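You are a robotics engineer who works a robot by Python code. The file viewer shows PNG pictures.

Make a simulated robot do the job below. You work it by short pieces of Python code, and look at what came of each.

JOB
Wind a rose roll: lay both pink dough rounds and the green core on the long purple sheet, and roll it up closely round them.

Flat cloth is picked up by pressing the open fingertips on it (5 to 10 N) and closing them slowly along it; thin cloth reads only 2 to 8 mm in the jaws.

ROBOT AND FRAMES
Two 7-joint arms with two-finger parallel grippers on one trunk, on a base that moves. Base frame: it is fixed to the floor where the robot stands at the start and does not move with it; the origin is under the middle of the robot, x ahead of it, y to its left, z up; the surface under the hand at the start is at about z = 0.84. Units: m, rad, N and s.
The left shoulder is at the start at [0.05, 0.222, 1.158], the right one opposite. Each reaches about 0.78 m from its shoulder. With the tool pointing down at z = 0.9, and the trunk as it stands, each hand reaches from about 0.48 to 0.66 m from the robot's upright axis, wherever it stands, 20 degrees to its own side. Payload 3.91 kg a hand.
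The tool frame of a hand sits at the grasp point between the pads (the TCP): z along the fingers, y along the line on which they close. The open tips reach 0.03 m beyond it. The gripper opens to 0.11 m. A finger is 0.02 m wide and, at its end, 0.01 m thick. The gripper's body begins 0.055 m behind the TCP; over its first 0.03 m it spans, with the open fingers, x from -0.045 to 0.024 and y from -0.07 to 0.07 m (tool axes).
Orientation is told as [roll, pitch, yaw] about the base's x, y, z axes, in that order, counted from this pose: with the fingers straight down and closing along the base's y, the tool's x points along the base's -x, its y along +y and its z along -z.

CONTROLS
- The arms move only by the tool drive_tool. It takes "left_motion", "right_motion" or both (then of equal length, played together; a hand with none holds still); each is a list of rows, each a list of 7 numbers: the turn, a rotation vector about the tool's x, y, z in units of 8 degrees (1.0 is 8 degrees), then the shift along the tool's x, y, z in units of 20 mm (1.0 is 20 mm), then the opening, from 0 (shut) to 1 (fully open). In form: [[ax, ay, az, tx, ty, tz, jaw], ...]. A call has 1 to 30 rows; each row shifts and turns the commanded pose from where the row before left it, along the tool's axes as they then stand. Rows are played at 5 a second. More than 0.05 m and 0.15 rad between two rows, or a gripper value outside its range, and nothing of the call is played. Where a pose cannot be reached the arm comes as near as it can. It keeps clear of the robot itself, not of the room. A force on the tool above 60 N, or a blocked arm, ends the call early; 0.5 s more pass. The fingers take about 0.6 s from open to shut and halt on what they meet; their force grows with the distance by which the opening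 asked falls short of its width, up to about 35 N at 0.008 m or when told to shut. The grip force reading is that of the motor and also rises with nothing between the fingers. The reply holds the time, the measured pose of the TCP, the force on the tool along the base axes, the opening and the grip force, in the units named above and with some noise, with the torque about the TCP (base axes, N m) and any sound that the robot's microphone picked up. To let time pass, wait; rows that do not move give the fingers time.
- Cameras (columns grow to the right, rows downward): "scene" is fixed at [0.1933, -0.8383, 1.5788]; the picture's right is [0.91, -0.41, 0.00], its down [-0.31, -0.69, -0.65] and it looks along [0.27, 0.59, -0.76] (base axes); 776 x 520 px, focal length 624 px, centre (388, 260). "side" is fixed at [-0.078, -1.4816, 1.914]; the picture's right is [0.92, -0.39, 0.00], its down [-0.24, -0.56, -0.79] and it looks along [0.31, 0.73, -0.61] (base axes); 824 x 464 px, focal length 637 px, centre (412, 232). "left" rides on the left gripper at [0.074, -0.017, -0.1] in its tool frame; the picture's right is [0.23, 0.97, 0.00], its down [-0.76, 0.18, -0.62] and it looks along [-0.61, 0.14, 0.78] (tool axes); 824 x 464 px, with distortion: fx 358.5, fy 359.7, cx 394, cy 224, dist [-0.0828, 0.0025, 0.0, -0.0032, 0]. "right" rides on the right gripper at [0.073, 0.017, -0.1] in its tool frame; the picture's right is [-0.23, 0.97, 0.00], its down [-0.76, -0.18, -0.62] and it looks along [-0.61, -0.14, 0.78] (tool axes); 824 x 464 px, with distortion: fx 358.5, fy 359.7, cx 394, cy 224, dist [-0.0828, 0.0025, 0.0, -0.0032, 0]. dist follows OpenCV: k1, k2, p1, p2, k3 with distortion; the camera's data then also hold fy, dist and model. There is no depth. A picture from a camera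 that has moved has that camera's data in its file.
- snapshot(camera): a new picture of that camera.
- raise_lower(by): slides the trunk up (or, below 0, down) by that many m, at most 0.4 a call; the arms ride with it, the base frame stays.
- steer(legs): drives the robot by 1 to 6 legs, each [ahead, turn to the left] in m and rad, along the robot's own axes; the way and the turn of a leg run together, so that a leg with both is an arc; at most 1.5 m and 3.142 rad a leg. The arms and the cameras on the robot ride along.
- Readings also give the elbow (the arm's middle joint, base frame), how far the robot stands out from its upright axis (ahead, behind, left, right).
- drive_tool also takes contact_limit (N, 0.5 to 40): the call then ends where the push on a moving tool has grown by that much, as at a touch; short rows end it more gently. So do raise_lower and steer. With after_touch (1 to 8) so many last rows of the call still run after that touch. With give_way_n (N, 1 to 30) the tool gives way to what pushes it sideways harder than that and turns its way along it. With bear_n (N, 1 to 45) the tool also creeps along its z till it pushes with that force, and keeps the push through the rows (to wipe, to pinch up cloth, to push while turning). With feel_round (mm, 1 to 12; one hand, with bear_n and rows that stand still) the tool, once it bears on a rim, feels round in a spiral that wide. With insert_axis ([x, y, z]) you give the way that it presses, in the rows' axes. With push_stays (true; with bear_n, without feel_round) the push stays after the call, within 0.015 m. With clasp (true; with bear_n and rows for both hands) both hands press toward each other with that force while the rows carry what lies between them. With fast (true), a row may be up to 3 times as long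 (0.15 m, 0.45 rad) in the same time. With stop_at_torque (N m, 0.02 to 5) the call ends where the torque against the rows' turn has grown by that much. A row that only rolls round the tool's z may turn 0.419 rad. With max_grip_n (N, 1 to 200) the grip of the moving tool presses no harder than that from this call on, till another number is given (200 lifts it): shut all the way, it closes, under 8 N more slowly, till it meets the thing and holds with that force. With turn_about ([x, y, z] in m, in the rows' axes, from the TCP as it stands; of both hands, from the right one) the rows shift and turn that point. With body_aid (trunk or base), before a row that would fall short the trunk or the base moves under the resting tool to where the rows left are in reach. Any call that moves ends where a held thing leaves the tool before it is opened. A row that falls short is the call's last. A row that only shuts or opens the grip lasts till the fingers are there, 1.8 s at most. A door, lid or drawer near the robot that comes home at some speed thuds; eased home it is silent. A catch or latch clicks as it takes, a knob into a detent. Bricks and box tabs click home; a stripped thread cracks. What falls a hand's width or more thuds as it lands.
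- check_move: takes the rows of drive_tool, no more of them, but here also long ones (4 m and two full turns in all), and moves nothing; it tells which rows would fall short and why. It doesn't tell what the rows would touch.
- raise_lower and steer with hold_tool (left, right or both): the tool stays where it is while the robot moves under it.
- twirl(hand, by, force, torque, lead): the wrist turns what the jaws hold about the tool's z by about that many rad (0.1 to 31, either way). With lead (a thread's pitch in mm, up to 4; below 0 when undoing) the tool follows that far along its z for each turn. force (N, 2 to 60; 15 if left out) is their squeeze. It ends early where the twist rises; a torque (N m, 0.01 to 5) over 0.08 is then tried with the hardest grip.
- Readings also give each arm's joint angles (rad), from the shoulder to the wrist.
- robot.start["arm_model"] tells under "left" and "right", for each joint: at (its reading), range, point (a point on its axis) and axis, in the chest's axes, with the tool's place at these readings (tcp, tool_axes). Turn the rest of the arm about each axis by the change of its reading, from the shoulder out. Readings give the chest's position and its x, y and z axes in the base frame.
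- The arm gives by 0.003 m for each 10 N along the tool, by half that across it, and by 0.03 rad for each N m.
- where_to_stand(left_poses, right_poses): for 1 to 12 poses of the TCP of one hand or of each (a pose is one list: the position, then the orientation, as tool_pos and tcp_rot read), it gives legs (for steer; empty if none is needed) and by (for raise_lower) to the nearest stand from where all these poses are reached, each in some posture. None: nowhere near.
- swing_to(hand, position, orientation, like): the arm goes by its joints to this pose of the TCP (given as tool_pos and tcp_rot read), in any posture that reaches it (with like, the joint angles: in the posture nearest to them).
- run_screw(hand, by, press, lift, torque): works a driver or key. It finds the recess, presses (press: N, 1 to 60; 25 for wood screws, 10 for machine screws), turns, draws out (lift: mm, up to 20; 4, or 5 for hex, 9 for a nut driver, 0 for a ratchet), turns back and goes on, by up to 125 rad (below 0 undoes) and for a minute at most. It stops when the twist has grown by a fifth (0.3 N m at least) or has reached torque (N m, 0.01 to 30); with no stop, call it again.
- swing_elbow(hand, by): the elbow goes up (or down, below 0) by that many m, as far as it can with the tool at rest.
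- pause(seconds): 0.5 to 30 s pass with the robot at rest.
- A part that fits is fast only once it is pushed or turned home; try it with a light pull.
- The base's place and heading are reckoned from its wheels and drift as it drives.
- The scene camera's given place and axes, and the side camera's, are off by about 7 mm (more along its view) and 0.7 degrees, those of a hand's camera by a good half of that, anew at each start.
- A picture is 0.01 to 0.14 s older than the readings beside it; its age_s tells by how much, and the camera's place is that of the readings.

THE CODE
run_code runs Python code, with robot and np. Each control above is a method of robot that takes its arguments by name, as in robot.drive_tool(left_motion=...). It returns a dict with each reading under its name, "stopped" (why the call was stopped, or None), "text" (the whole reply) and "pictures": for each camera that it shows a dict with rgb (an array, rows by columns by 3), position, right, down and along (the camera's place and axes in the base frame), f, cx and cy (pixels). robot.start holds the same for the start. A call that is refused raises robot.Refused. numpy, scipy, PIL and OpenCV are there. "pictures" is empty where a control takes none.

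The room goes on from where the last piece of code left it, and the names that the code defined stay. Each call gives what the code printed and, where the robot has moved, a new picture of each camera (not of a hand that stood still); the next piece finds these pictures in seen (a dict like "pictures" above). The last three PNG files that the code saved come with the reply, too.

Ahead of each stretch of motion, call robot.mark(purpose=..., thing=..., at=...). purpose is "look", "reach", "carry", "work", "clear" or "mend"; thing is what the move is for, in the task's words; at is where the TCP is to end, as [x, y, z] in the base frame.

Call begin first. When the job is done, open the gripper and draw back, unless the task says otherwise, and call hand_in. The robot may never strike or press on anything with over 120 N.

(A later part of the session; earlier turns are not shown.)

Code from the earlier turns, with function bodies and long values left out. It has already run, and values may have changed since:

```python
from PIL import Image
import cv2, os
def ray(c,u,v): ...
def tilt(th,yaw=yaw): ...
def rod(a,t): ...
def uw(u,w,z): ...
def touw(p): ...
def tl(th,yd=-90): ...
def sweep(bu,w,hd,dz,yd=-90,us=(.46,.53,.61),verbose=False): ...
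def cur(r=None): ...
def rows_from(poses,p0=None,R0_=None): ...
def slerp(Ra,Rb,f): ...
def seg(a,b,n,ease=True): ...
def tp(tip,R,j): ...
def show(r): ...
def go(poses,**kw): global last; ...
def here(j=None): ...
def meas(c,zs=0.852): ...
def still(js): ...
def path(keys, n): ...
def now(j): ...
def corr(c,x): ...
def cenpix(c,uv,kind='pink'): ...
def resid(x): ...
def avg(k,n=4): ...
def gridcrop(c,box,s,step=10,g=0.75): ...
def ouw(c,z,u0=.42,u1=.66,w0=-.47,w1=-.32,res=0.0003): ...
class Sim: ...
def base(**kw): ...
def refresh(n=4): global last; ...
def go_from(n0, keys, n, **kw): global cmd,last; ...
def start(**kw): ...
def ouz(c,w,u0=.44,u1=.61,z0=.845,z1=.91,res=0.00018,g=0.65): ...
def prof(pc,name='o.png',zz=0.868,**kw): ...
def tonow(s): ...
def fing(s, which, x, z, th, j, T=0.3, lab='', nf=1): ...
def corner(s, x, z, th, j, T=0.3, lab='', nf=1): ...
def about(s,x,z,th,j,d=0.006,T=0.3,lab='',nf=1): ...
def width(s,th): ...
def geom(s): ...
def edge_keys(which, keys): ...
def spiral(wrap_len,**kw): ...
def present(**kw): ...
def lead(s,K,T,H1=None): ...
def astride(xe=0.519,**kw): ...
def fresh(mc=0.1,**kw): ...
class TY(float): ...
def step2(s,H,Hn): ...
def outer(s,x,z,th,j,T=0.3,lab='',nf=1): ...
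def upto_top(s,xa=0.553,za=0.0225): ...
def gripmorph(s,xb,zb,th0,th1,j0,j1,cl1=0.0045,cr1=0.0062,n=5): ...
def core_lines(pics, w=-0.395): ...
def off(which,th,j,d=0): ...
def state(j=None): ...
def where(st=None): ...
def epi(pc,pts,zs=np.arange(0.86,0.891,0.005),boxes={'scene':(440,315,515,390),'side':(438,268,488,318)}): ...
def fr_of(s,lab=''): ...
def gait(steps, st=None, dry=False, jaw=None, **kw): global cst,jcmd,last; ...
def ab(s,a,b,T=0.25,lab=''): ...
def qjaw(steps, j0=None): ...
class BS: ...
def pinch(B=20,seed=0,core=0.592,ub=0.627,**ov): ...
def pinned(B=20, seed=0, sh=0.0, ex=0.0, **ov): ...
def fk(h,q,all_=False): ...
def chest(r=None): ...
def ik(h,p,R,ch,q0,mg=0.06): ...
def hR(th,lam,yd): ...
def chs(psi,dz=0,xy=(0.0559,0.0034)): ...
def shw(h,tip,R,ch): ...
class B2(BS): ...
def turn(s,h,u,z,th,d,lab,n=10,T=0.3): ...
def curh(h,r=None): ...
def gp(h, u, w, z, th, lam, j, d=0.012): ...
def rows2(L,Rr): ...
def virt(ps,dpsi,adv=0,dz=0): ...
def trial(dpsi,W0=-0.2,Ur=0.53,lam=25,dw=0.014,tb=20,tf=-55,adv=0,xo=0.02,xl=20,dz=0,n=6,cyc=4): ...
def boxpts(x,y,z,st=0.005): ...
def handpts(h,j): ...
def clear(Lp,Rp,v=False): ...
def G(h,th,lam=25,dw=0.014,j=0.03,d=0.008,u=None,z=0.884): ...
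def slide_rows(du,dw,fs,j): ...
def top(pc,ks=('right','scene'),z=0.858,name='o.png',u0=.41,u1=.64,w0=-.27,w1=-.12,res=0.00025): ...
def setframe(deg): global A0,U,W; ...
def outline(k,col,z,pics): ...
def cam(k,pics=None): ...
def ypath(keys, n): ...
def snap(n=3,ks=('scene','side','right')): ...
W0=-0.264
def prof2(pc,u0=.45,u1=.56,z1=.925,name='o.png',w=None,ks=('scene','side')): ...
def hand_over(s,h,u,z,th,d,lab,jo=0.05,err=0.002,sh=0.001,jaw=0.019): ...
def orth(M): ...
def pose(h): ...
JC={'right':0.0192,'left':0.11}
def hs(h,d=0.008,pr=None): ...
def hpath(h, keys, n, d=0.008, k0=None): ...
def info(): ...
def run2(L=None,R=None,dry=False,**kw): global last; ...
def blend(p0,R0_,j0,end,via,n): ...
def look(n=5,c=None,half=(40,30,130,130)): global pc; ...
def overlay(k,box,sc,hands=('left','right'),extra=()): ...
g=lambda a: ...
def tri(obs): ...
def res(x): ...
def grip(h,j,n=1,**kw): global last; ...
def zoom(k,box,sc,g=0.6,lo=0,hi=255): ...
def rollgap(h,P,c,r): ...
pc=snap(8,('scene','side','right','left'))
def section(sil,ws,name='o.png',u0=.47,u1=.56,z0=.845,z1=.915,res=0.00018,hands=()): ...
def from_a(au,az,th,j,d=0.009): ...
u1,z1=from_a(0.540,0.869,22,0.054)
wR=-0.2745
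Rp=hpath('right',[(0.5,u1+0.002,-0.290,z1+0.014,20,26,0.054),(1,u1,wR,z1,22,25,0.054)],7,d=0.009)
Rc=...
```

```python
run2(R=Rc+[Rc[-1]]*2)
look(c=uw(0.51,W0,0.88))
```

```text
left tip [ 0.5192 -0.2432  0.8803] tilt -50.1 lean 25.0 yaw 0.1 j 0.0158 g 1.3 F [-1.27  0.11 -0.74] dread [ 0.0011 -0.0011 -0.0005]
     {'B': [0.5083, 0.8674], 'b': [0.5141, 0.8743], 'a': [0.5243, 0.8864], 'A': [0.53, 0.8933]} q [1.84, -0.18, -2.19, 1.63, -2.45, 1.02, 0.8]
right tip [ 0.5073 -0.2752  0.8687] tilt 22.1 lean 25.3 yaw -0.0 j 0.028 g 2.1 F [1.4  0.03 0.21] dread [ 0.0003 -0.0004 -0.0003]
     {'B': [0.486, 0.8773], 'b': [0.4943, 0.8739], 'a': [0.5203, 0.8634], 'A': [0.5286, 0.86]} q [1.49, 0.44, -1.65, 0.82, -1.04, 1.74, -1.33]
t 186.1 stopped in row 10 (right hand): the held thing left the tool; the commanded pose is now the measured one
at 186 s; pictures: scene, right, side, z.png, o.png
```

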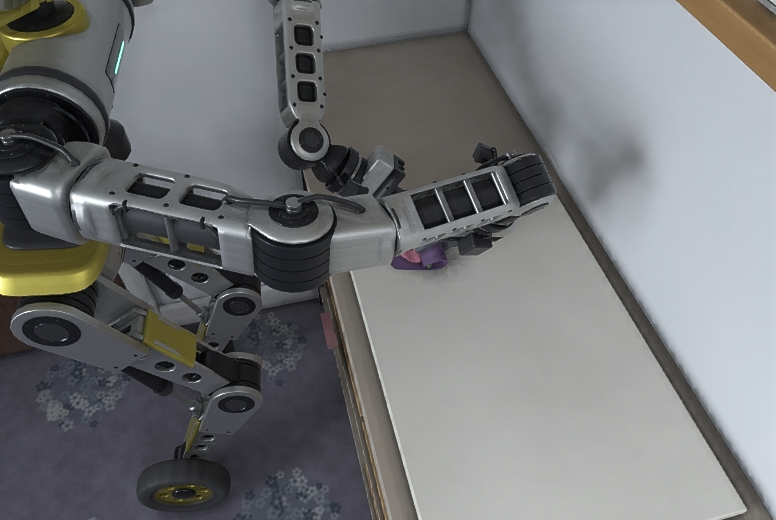

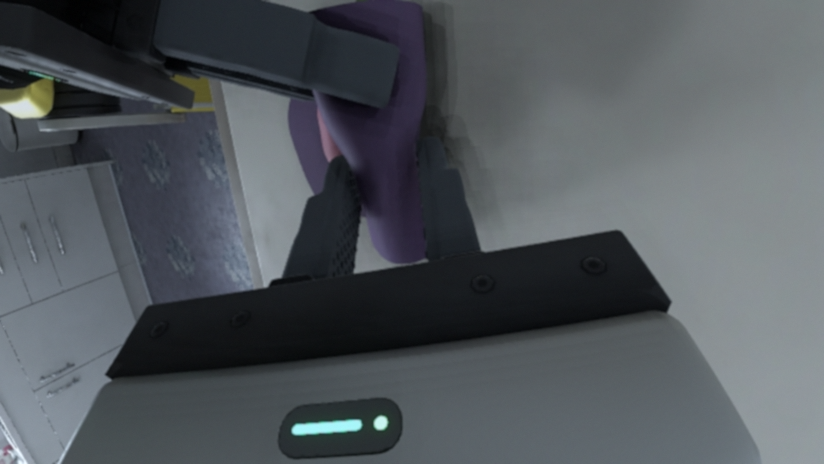

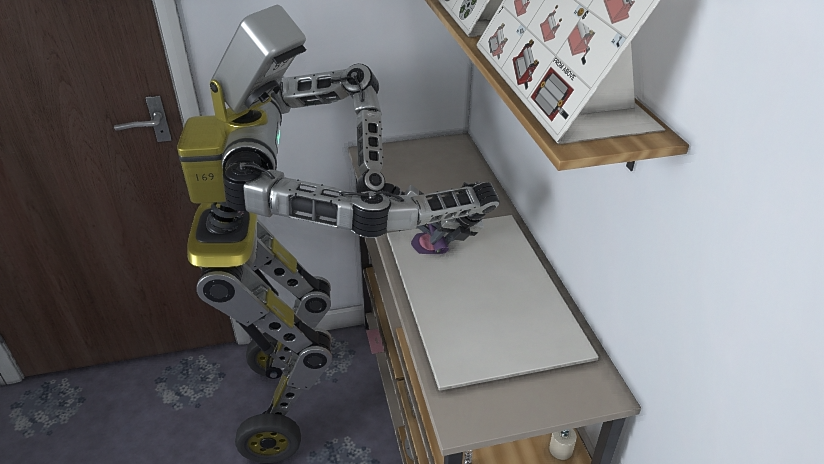

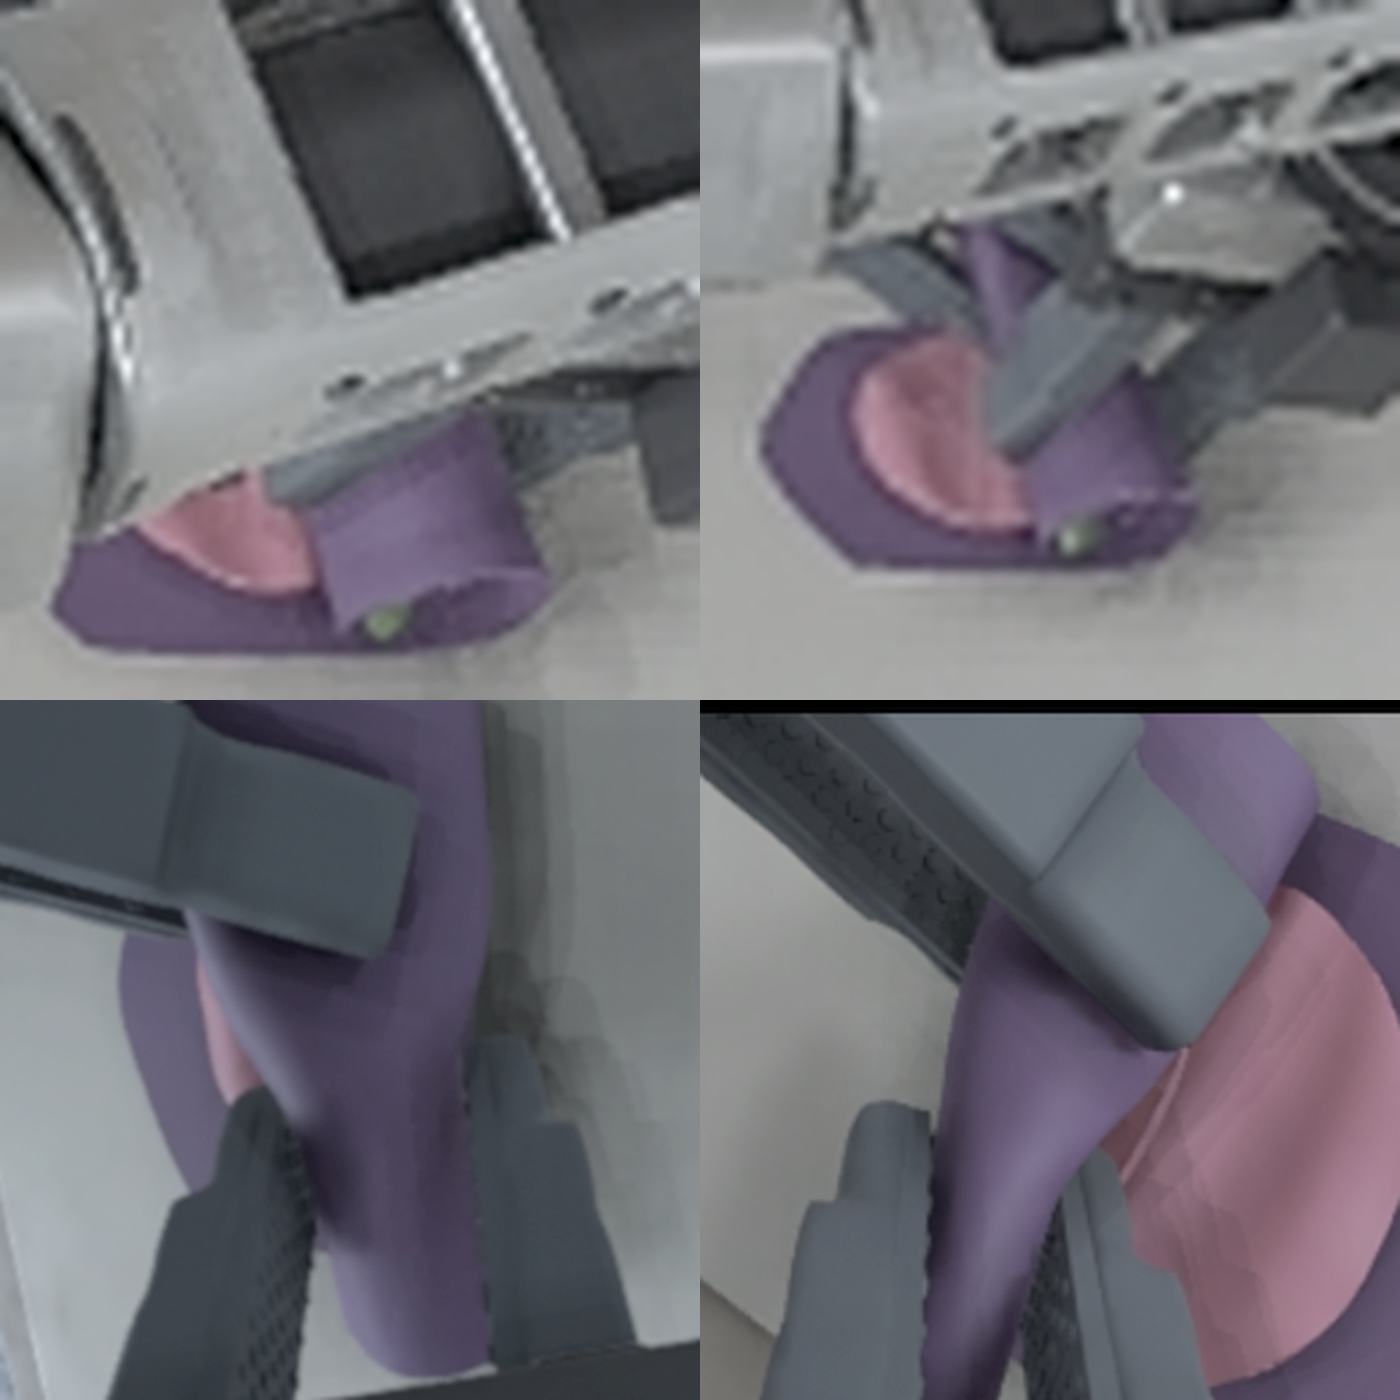

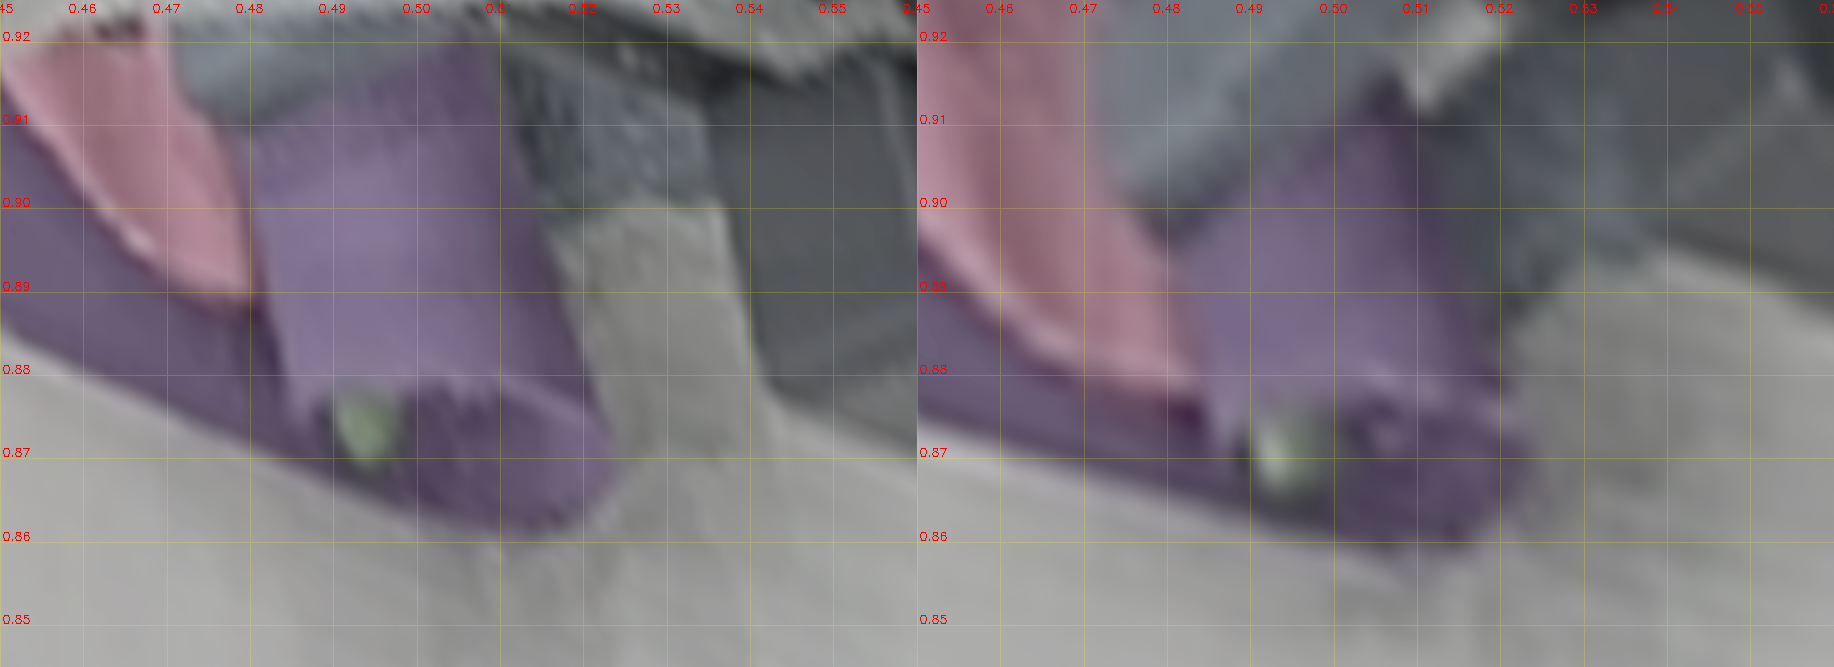

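```python
pc=snap(8,('scene','side','right','left'))
Image.fromarray(np.vstack([np.hstack([ouw(cam(k,pc),z,u0=.40,u1=.56,w0=-.34,w1=-.19,res=0.0002) for k in ks]) for ks,z in ((('left','side'),0.855),(('left','right'),0.877))])).save('o.png')
Image.fromarray(zoom('right',(270,0,490,280),5,0.8,15,140)).save('a.png')
Image.fromarray(zoom('left',(340,0,660,290),4,0.8,15,160)).save('b.png')
```

```text
at 186 s; pictures: o.png, a.png, b.png
```

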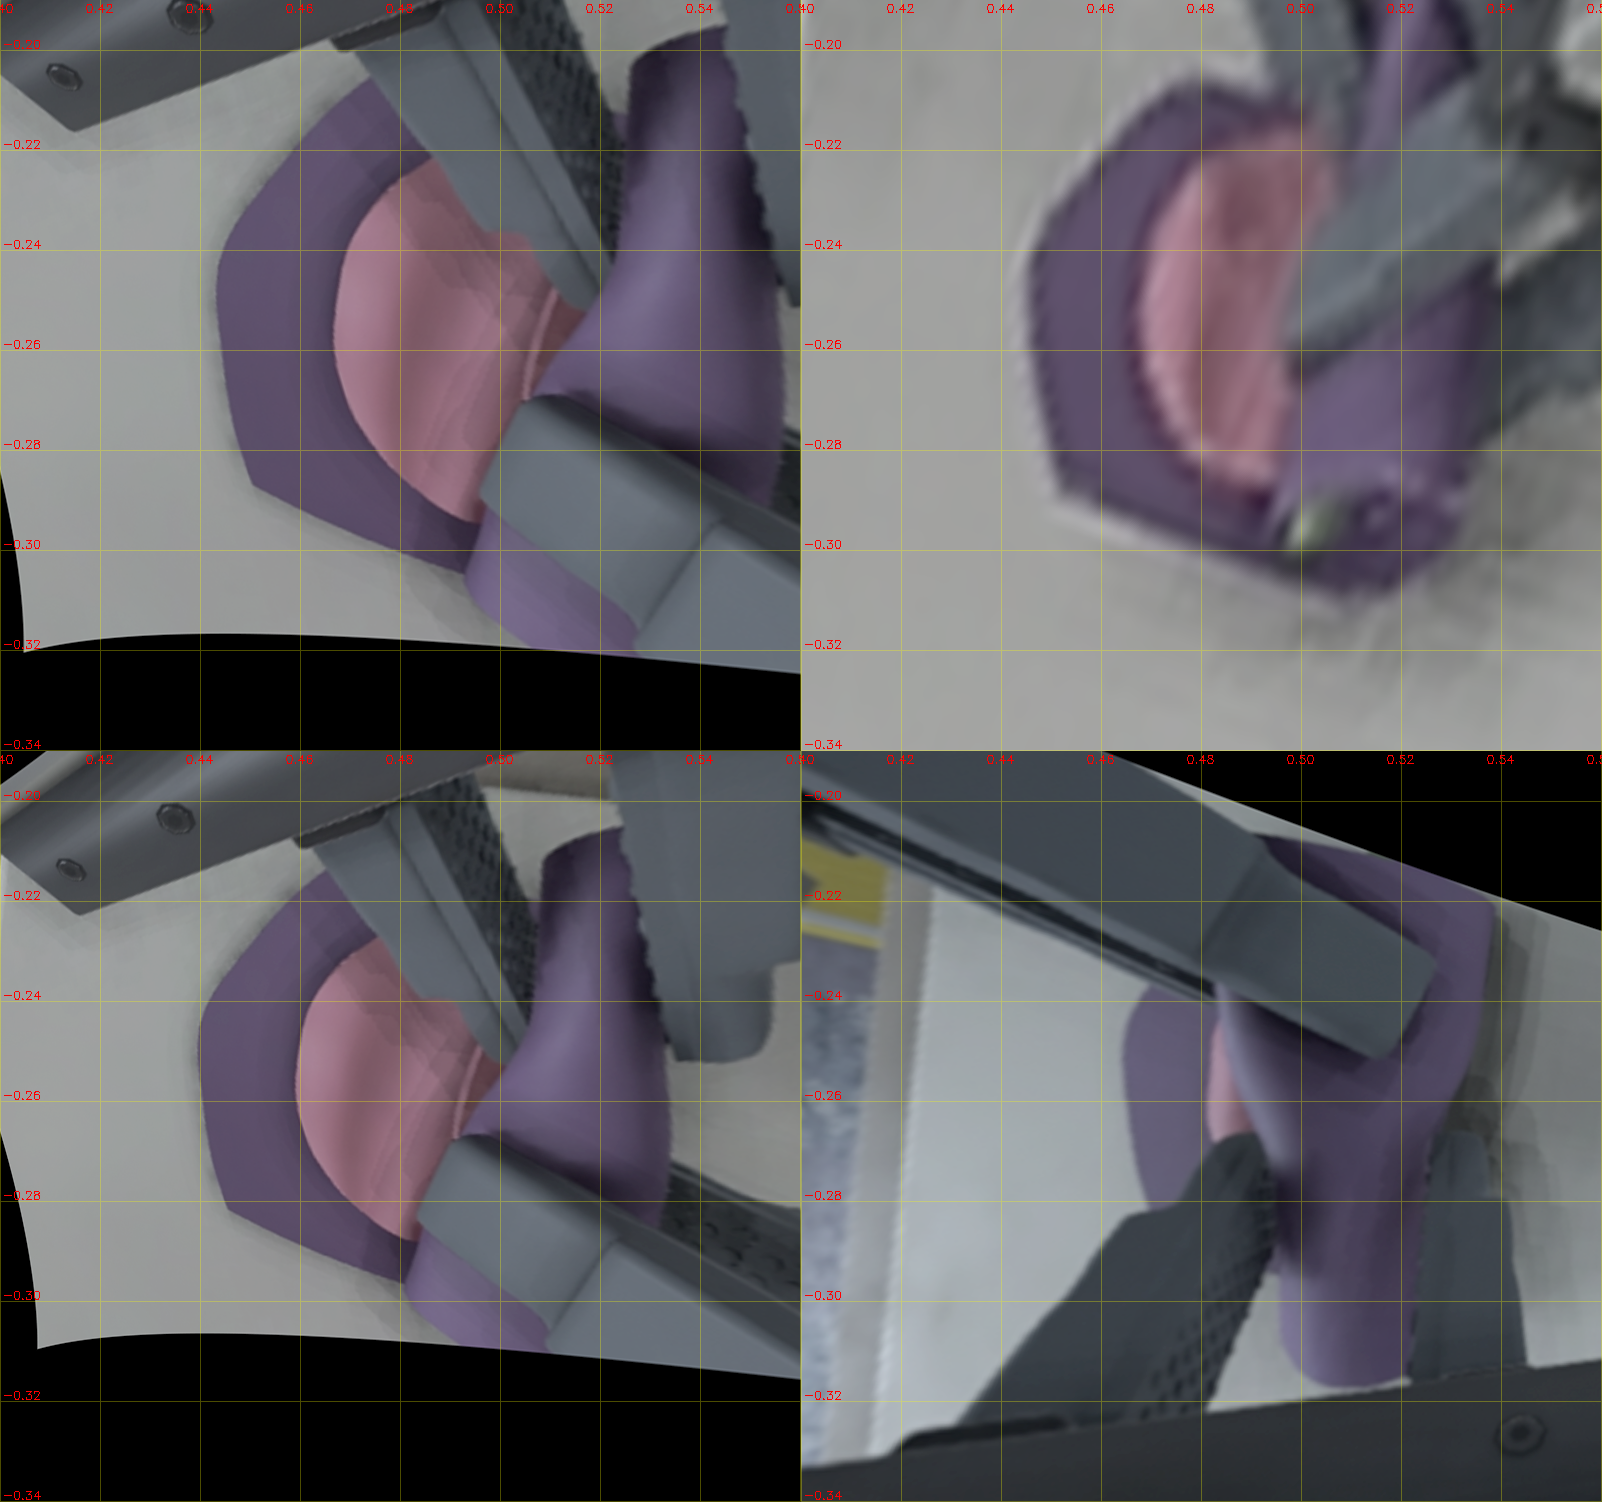

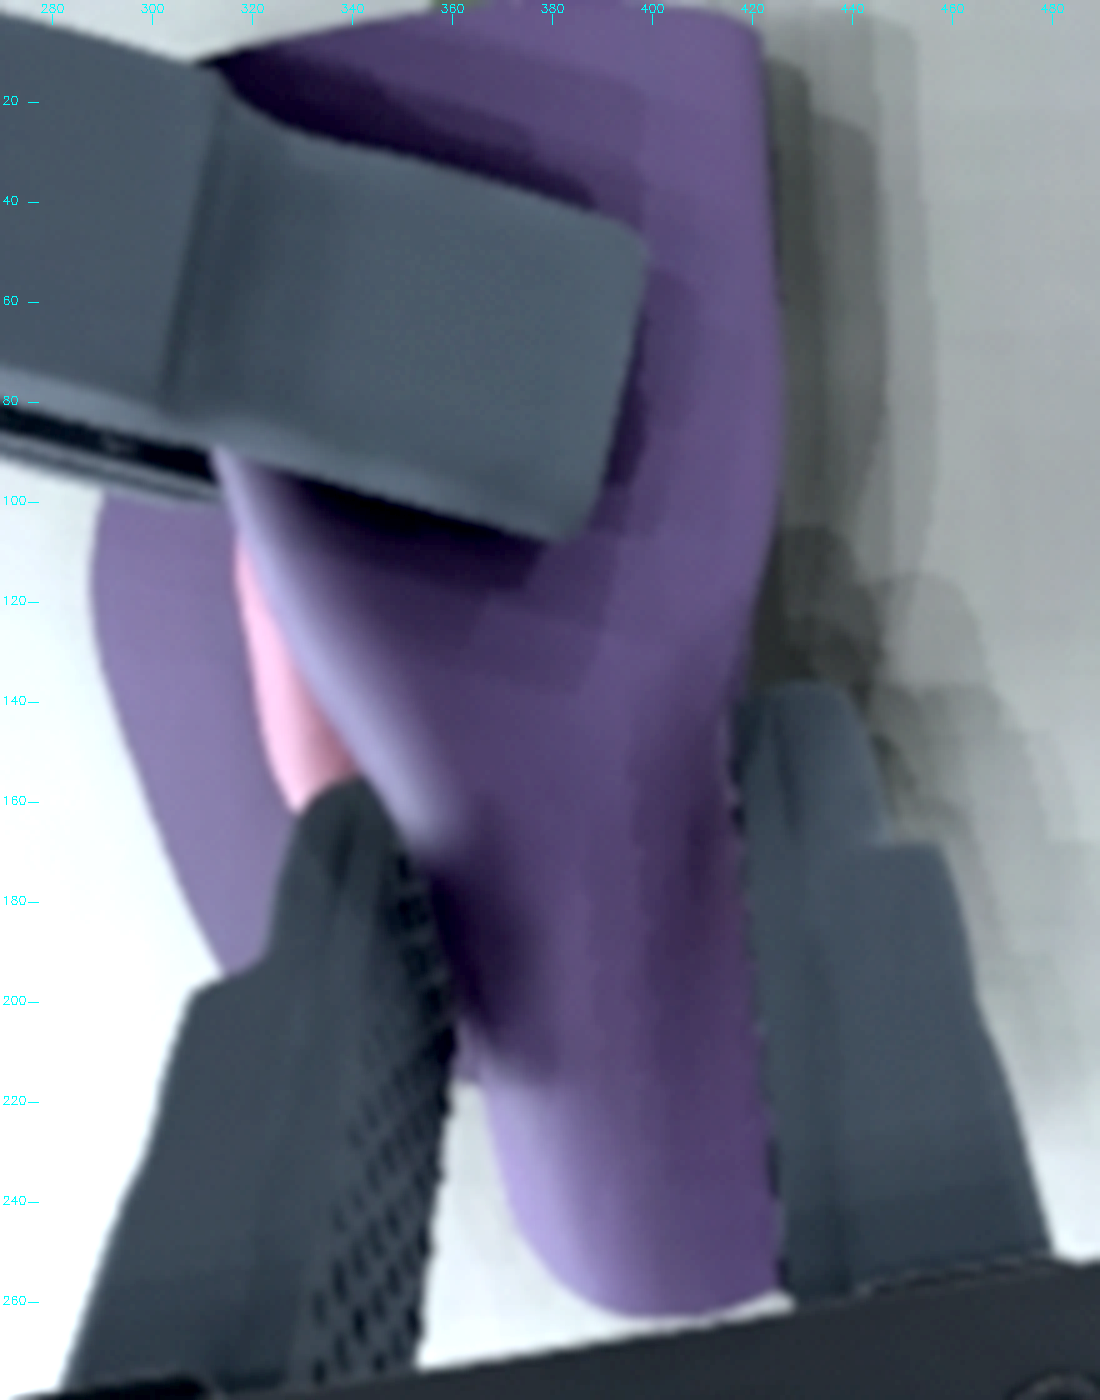

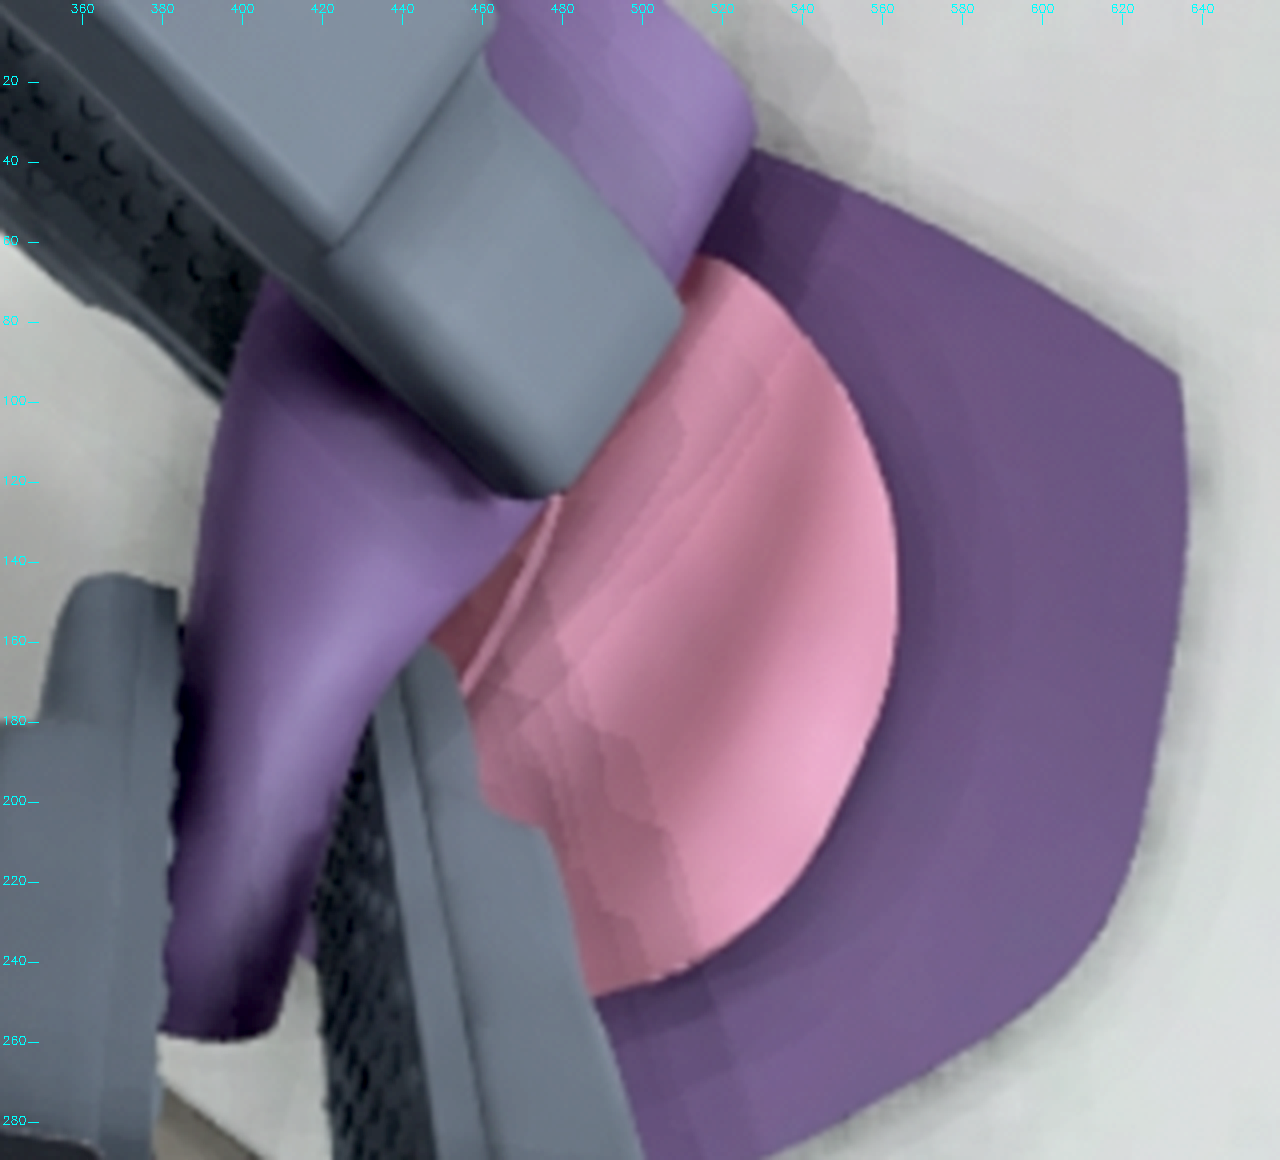

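```python
JC['right']=0.0245
kL=hs('left');kR=hs('right',0.004);print(kL.round(4),kR.round(4))
Lp=hpath('left',[(1,kL[0]-0.002,None,kL[2]-0.0025,None,None,None)],4)
Rp=hpath('right',[(1,kR[0]+0.0055,None,kR[2]-0.002,18,24,None)],4,d=0.004)
print(Lp[-1][2],Rp[-1][2]);
robot.mark(purpose='work',thing='purple sheet',at=[float(x) for x in Rp[-1][0]])
run2(Lp+[Lp[-1]]*2,Rp+[Rp[-1]]*2)
look(c=uw(0.51,W0,0.88))
```

```text
[  0.513   -0.2432   0.8855 -50.1153  25.0472   0.0157] [ 0.5088 -0.2752  0.8724 22.1225 25.2779  0.0245]
0.0157 0.0245
left tip [ 0.5182 -0.2431  0.8784] tilt -50.2 lean 24.9 yaw 0.2 j 0.0157 g 1.4 F [ 0.78  0.19 -0.04] dread [-0.0005 -0.0018 -0.0024]
     {'B': [0.5074, 0.8654], 'b': [0.5132, 0.8723], 'a': [0.5232, 0.8844], 'A': [0.529, 0.8913]} q [1.84, -0.19, -2.19, 1.63, -2.45, 1.03, 0.81]
right tip [ 0.513  -0.2768  0.8661] tilt 18.0 lean 23.9 yaw -0.1 j 0.0235 g 2.5 F [-0.46  0.22  0.71] dread [-0.0004  0.0016 -0.0012]
     {'B': [0.4933, 0.8725], 'b': [0.5018, 0.8697], 'a': [0.5242, 0.8625], 'A': [0.5327, 0.8597]} q [1.5, 0.48, -1.65, 0.91, -1.08, 1.66, -1.31]
t 187.6 None
at 188 s; pictures: scene, right, side, z.png, o.png
```

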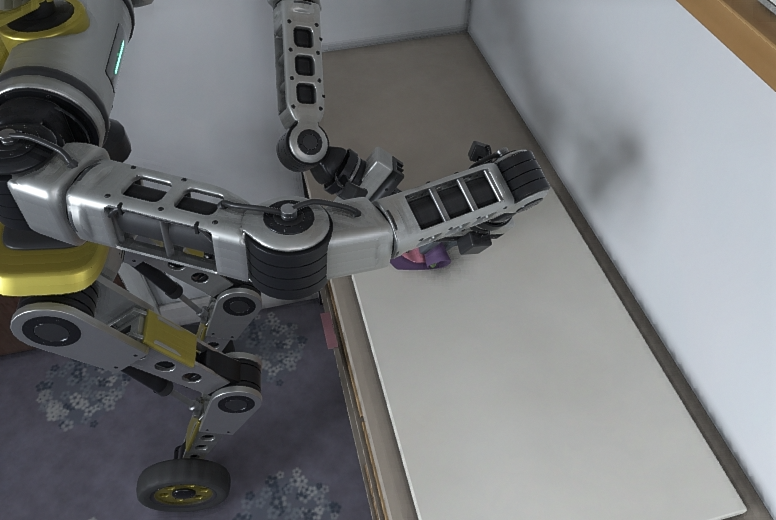

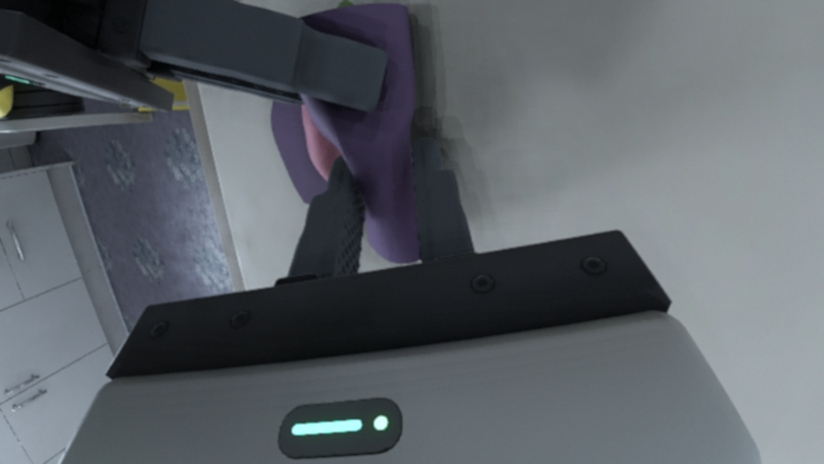

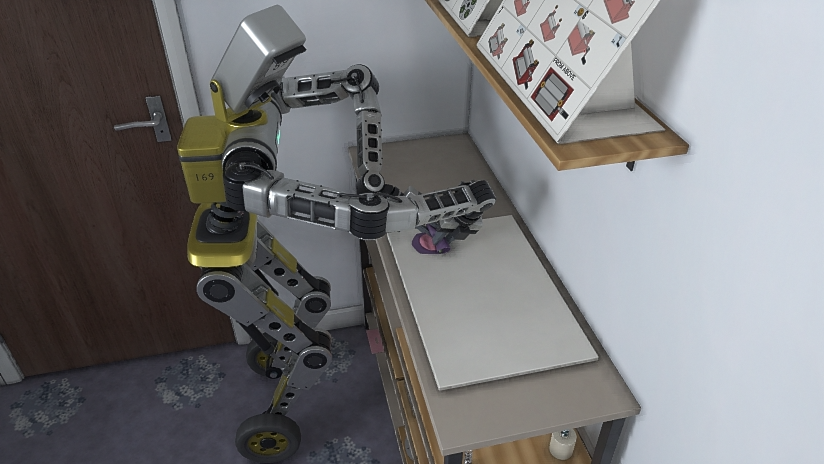

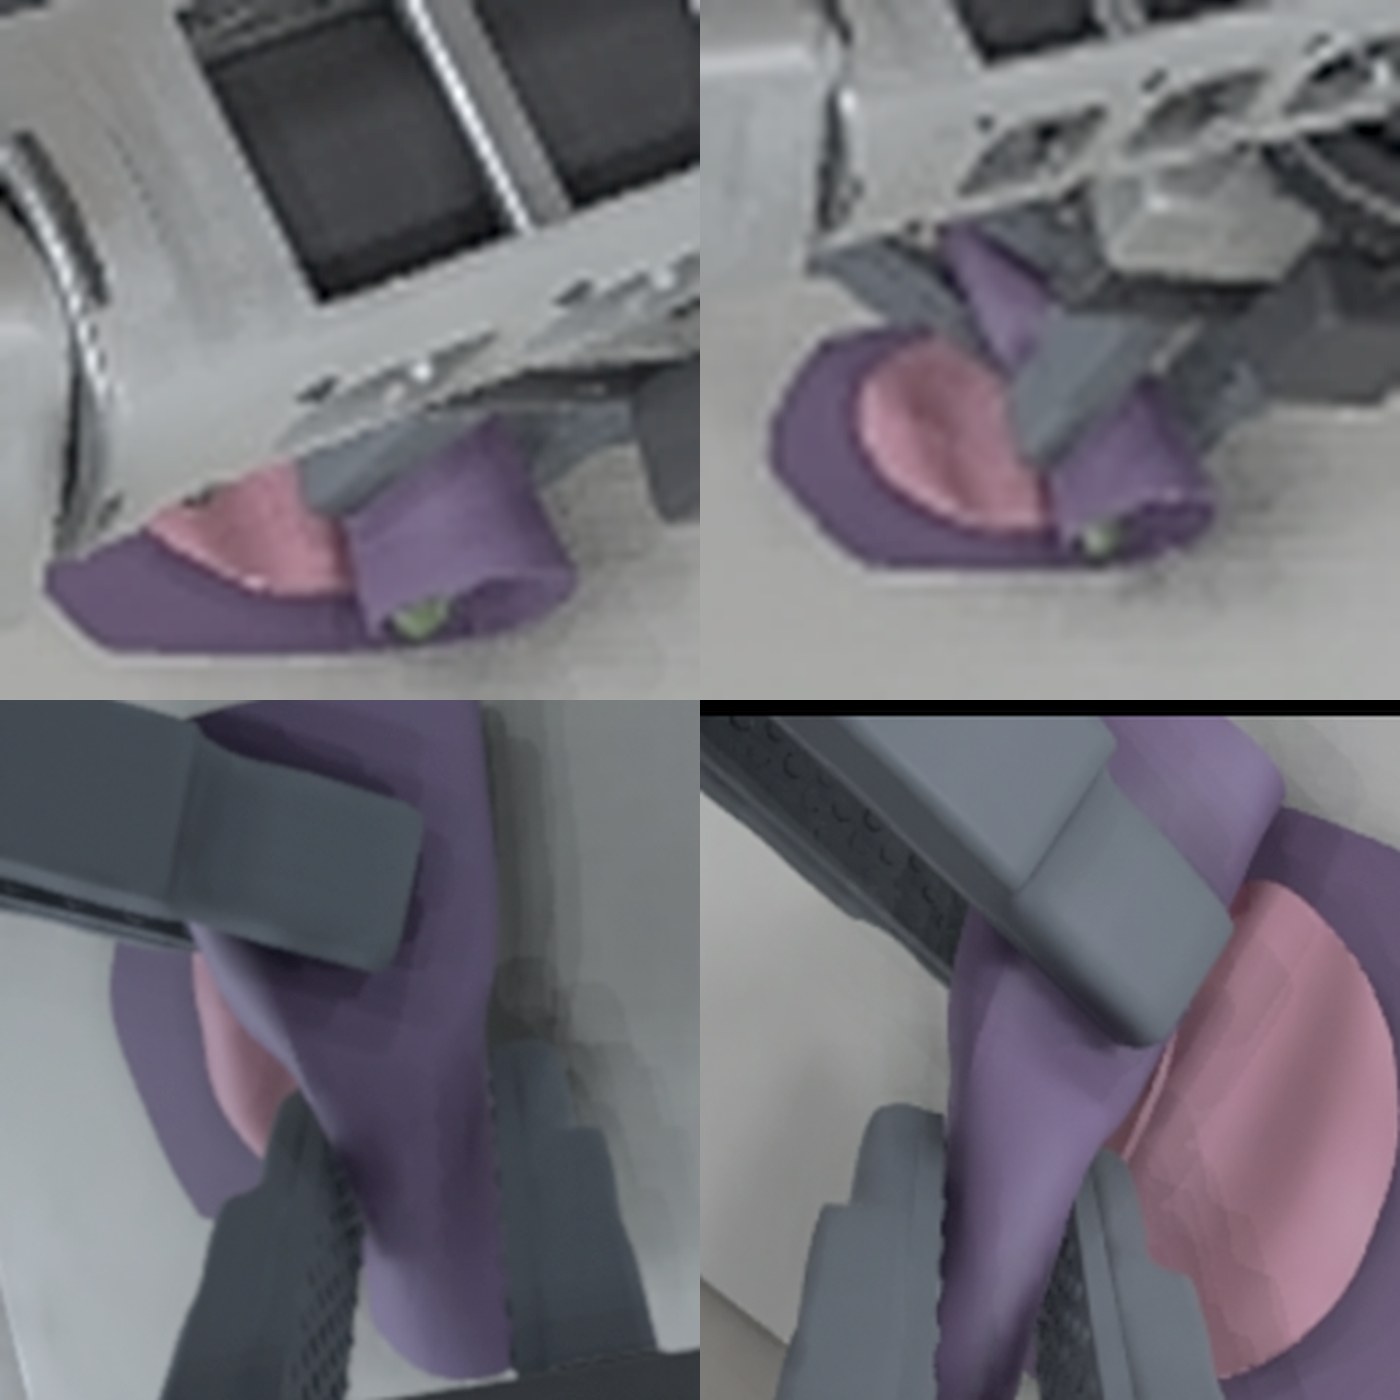

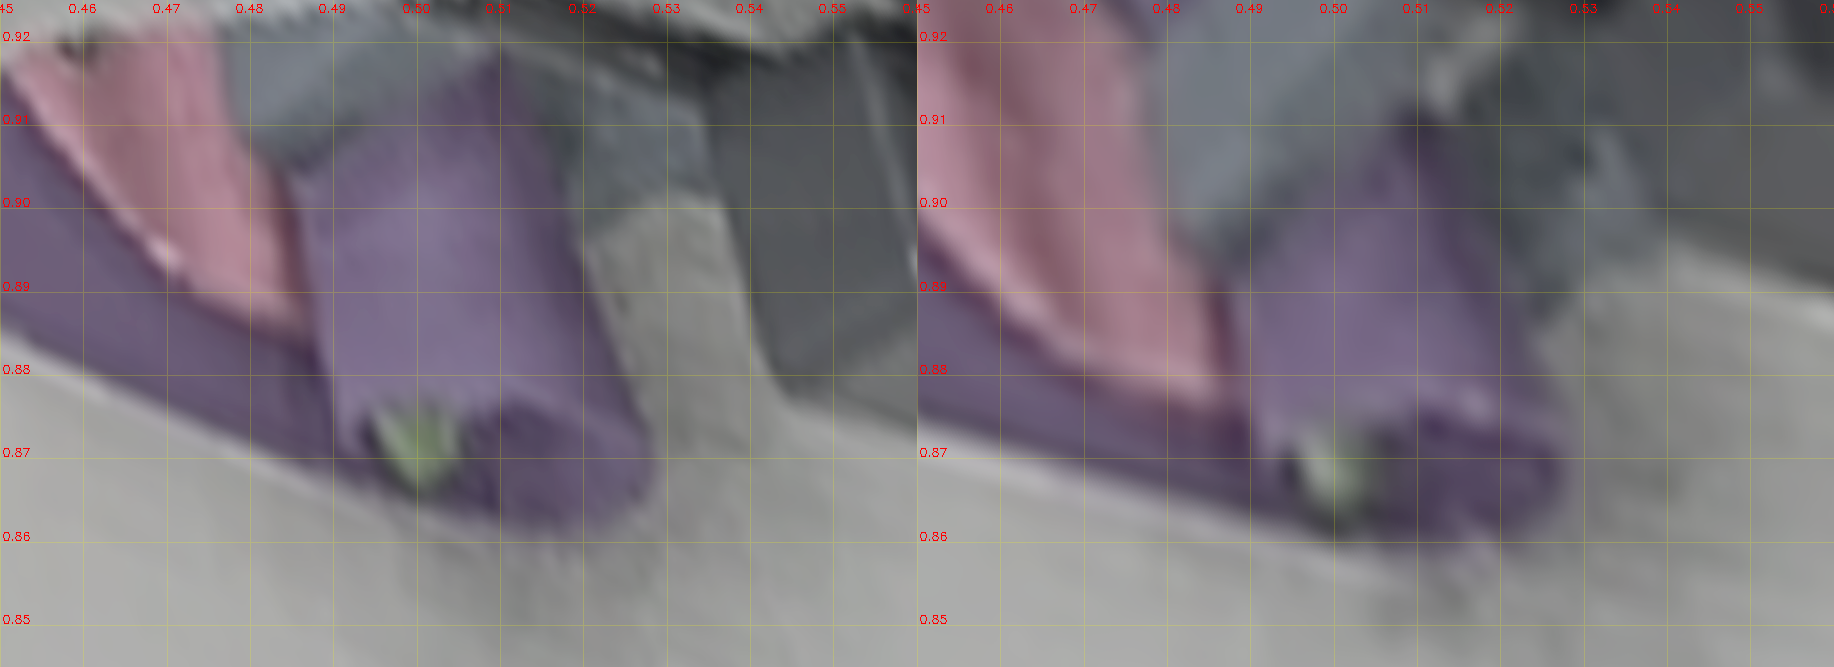

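```python
kL=hs('left');ey=np.array([np.cos(np.radians(50)),np.sin(np.radians(50))]);ax=np.array([-np.sin(np.radians(50)),np.cos(np.radians(50))])
c1=kL[[0,2]]+0.003*ey
Lp=hpath('left',[(1,c1[0],None,c1[1],None,None,0.0235)],2)
Lp=[(p,R,0.0235) for p,R,j in Lp]
robot.mark(purpose='clear',thing='purple sheet',at=[float(x) for x in Lp[-1][0]])
pc0=pc
run2(L=Lp+[Lp[-1]])
look(c=uw(0.51,W0,0.88))
```

```text
left tip [ 0.519  -0.2445  0.8794] tilt -50.3 lean 25.0 yaw -0.0 j 0.0236 g 0.2 F [0.07 0.7  0.  ] dread [ 0.0018 -0.0008 -0.0004]
     {'B': [0.5057, 0.8634], 'b': [0.5115, 0.8703], 'a': [0.5266, 0.8885], 'A': [0.5323, 0.8954]} q [1.84, -0.18, -2.19, 1.63, -2.45, 1.02, 0.8]
right tip [ 0.5133 -0.2765  0.8662] tilt 17.9 lean 23.9 yaw -0.1 j 0.0245 g 1.2 F [-0.67 -0.63 -0.7 ] dread [-0.0005  0.0016 -0.0011]
     {'B': [0.4931, 0.8727], 'b': [0.5016, 0.8699], 'a': [0.5249, 0.8624], 'A': [0.5335, 0.8596]} q [1.5, 0.48, -1.65, 0.9, -1.08, 1.66, -1.31]
t 188.8 None
at 189 s; pictures: scene, left, side, z.png, o.png
```

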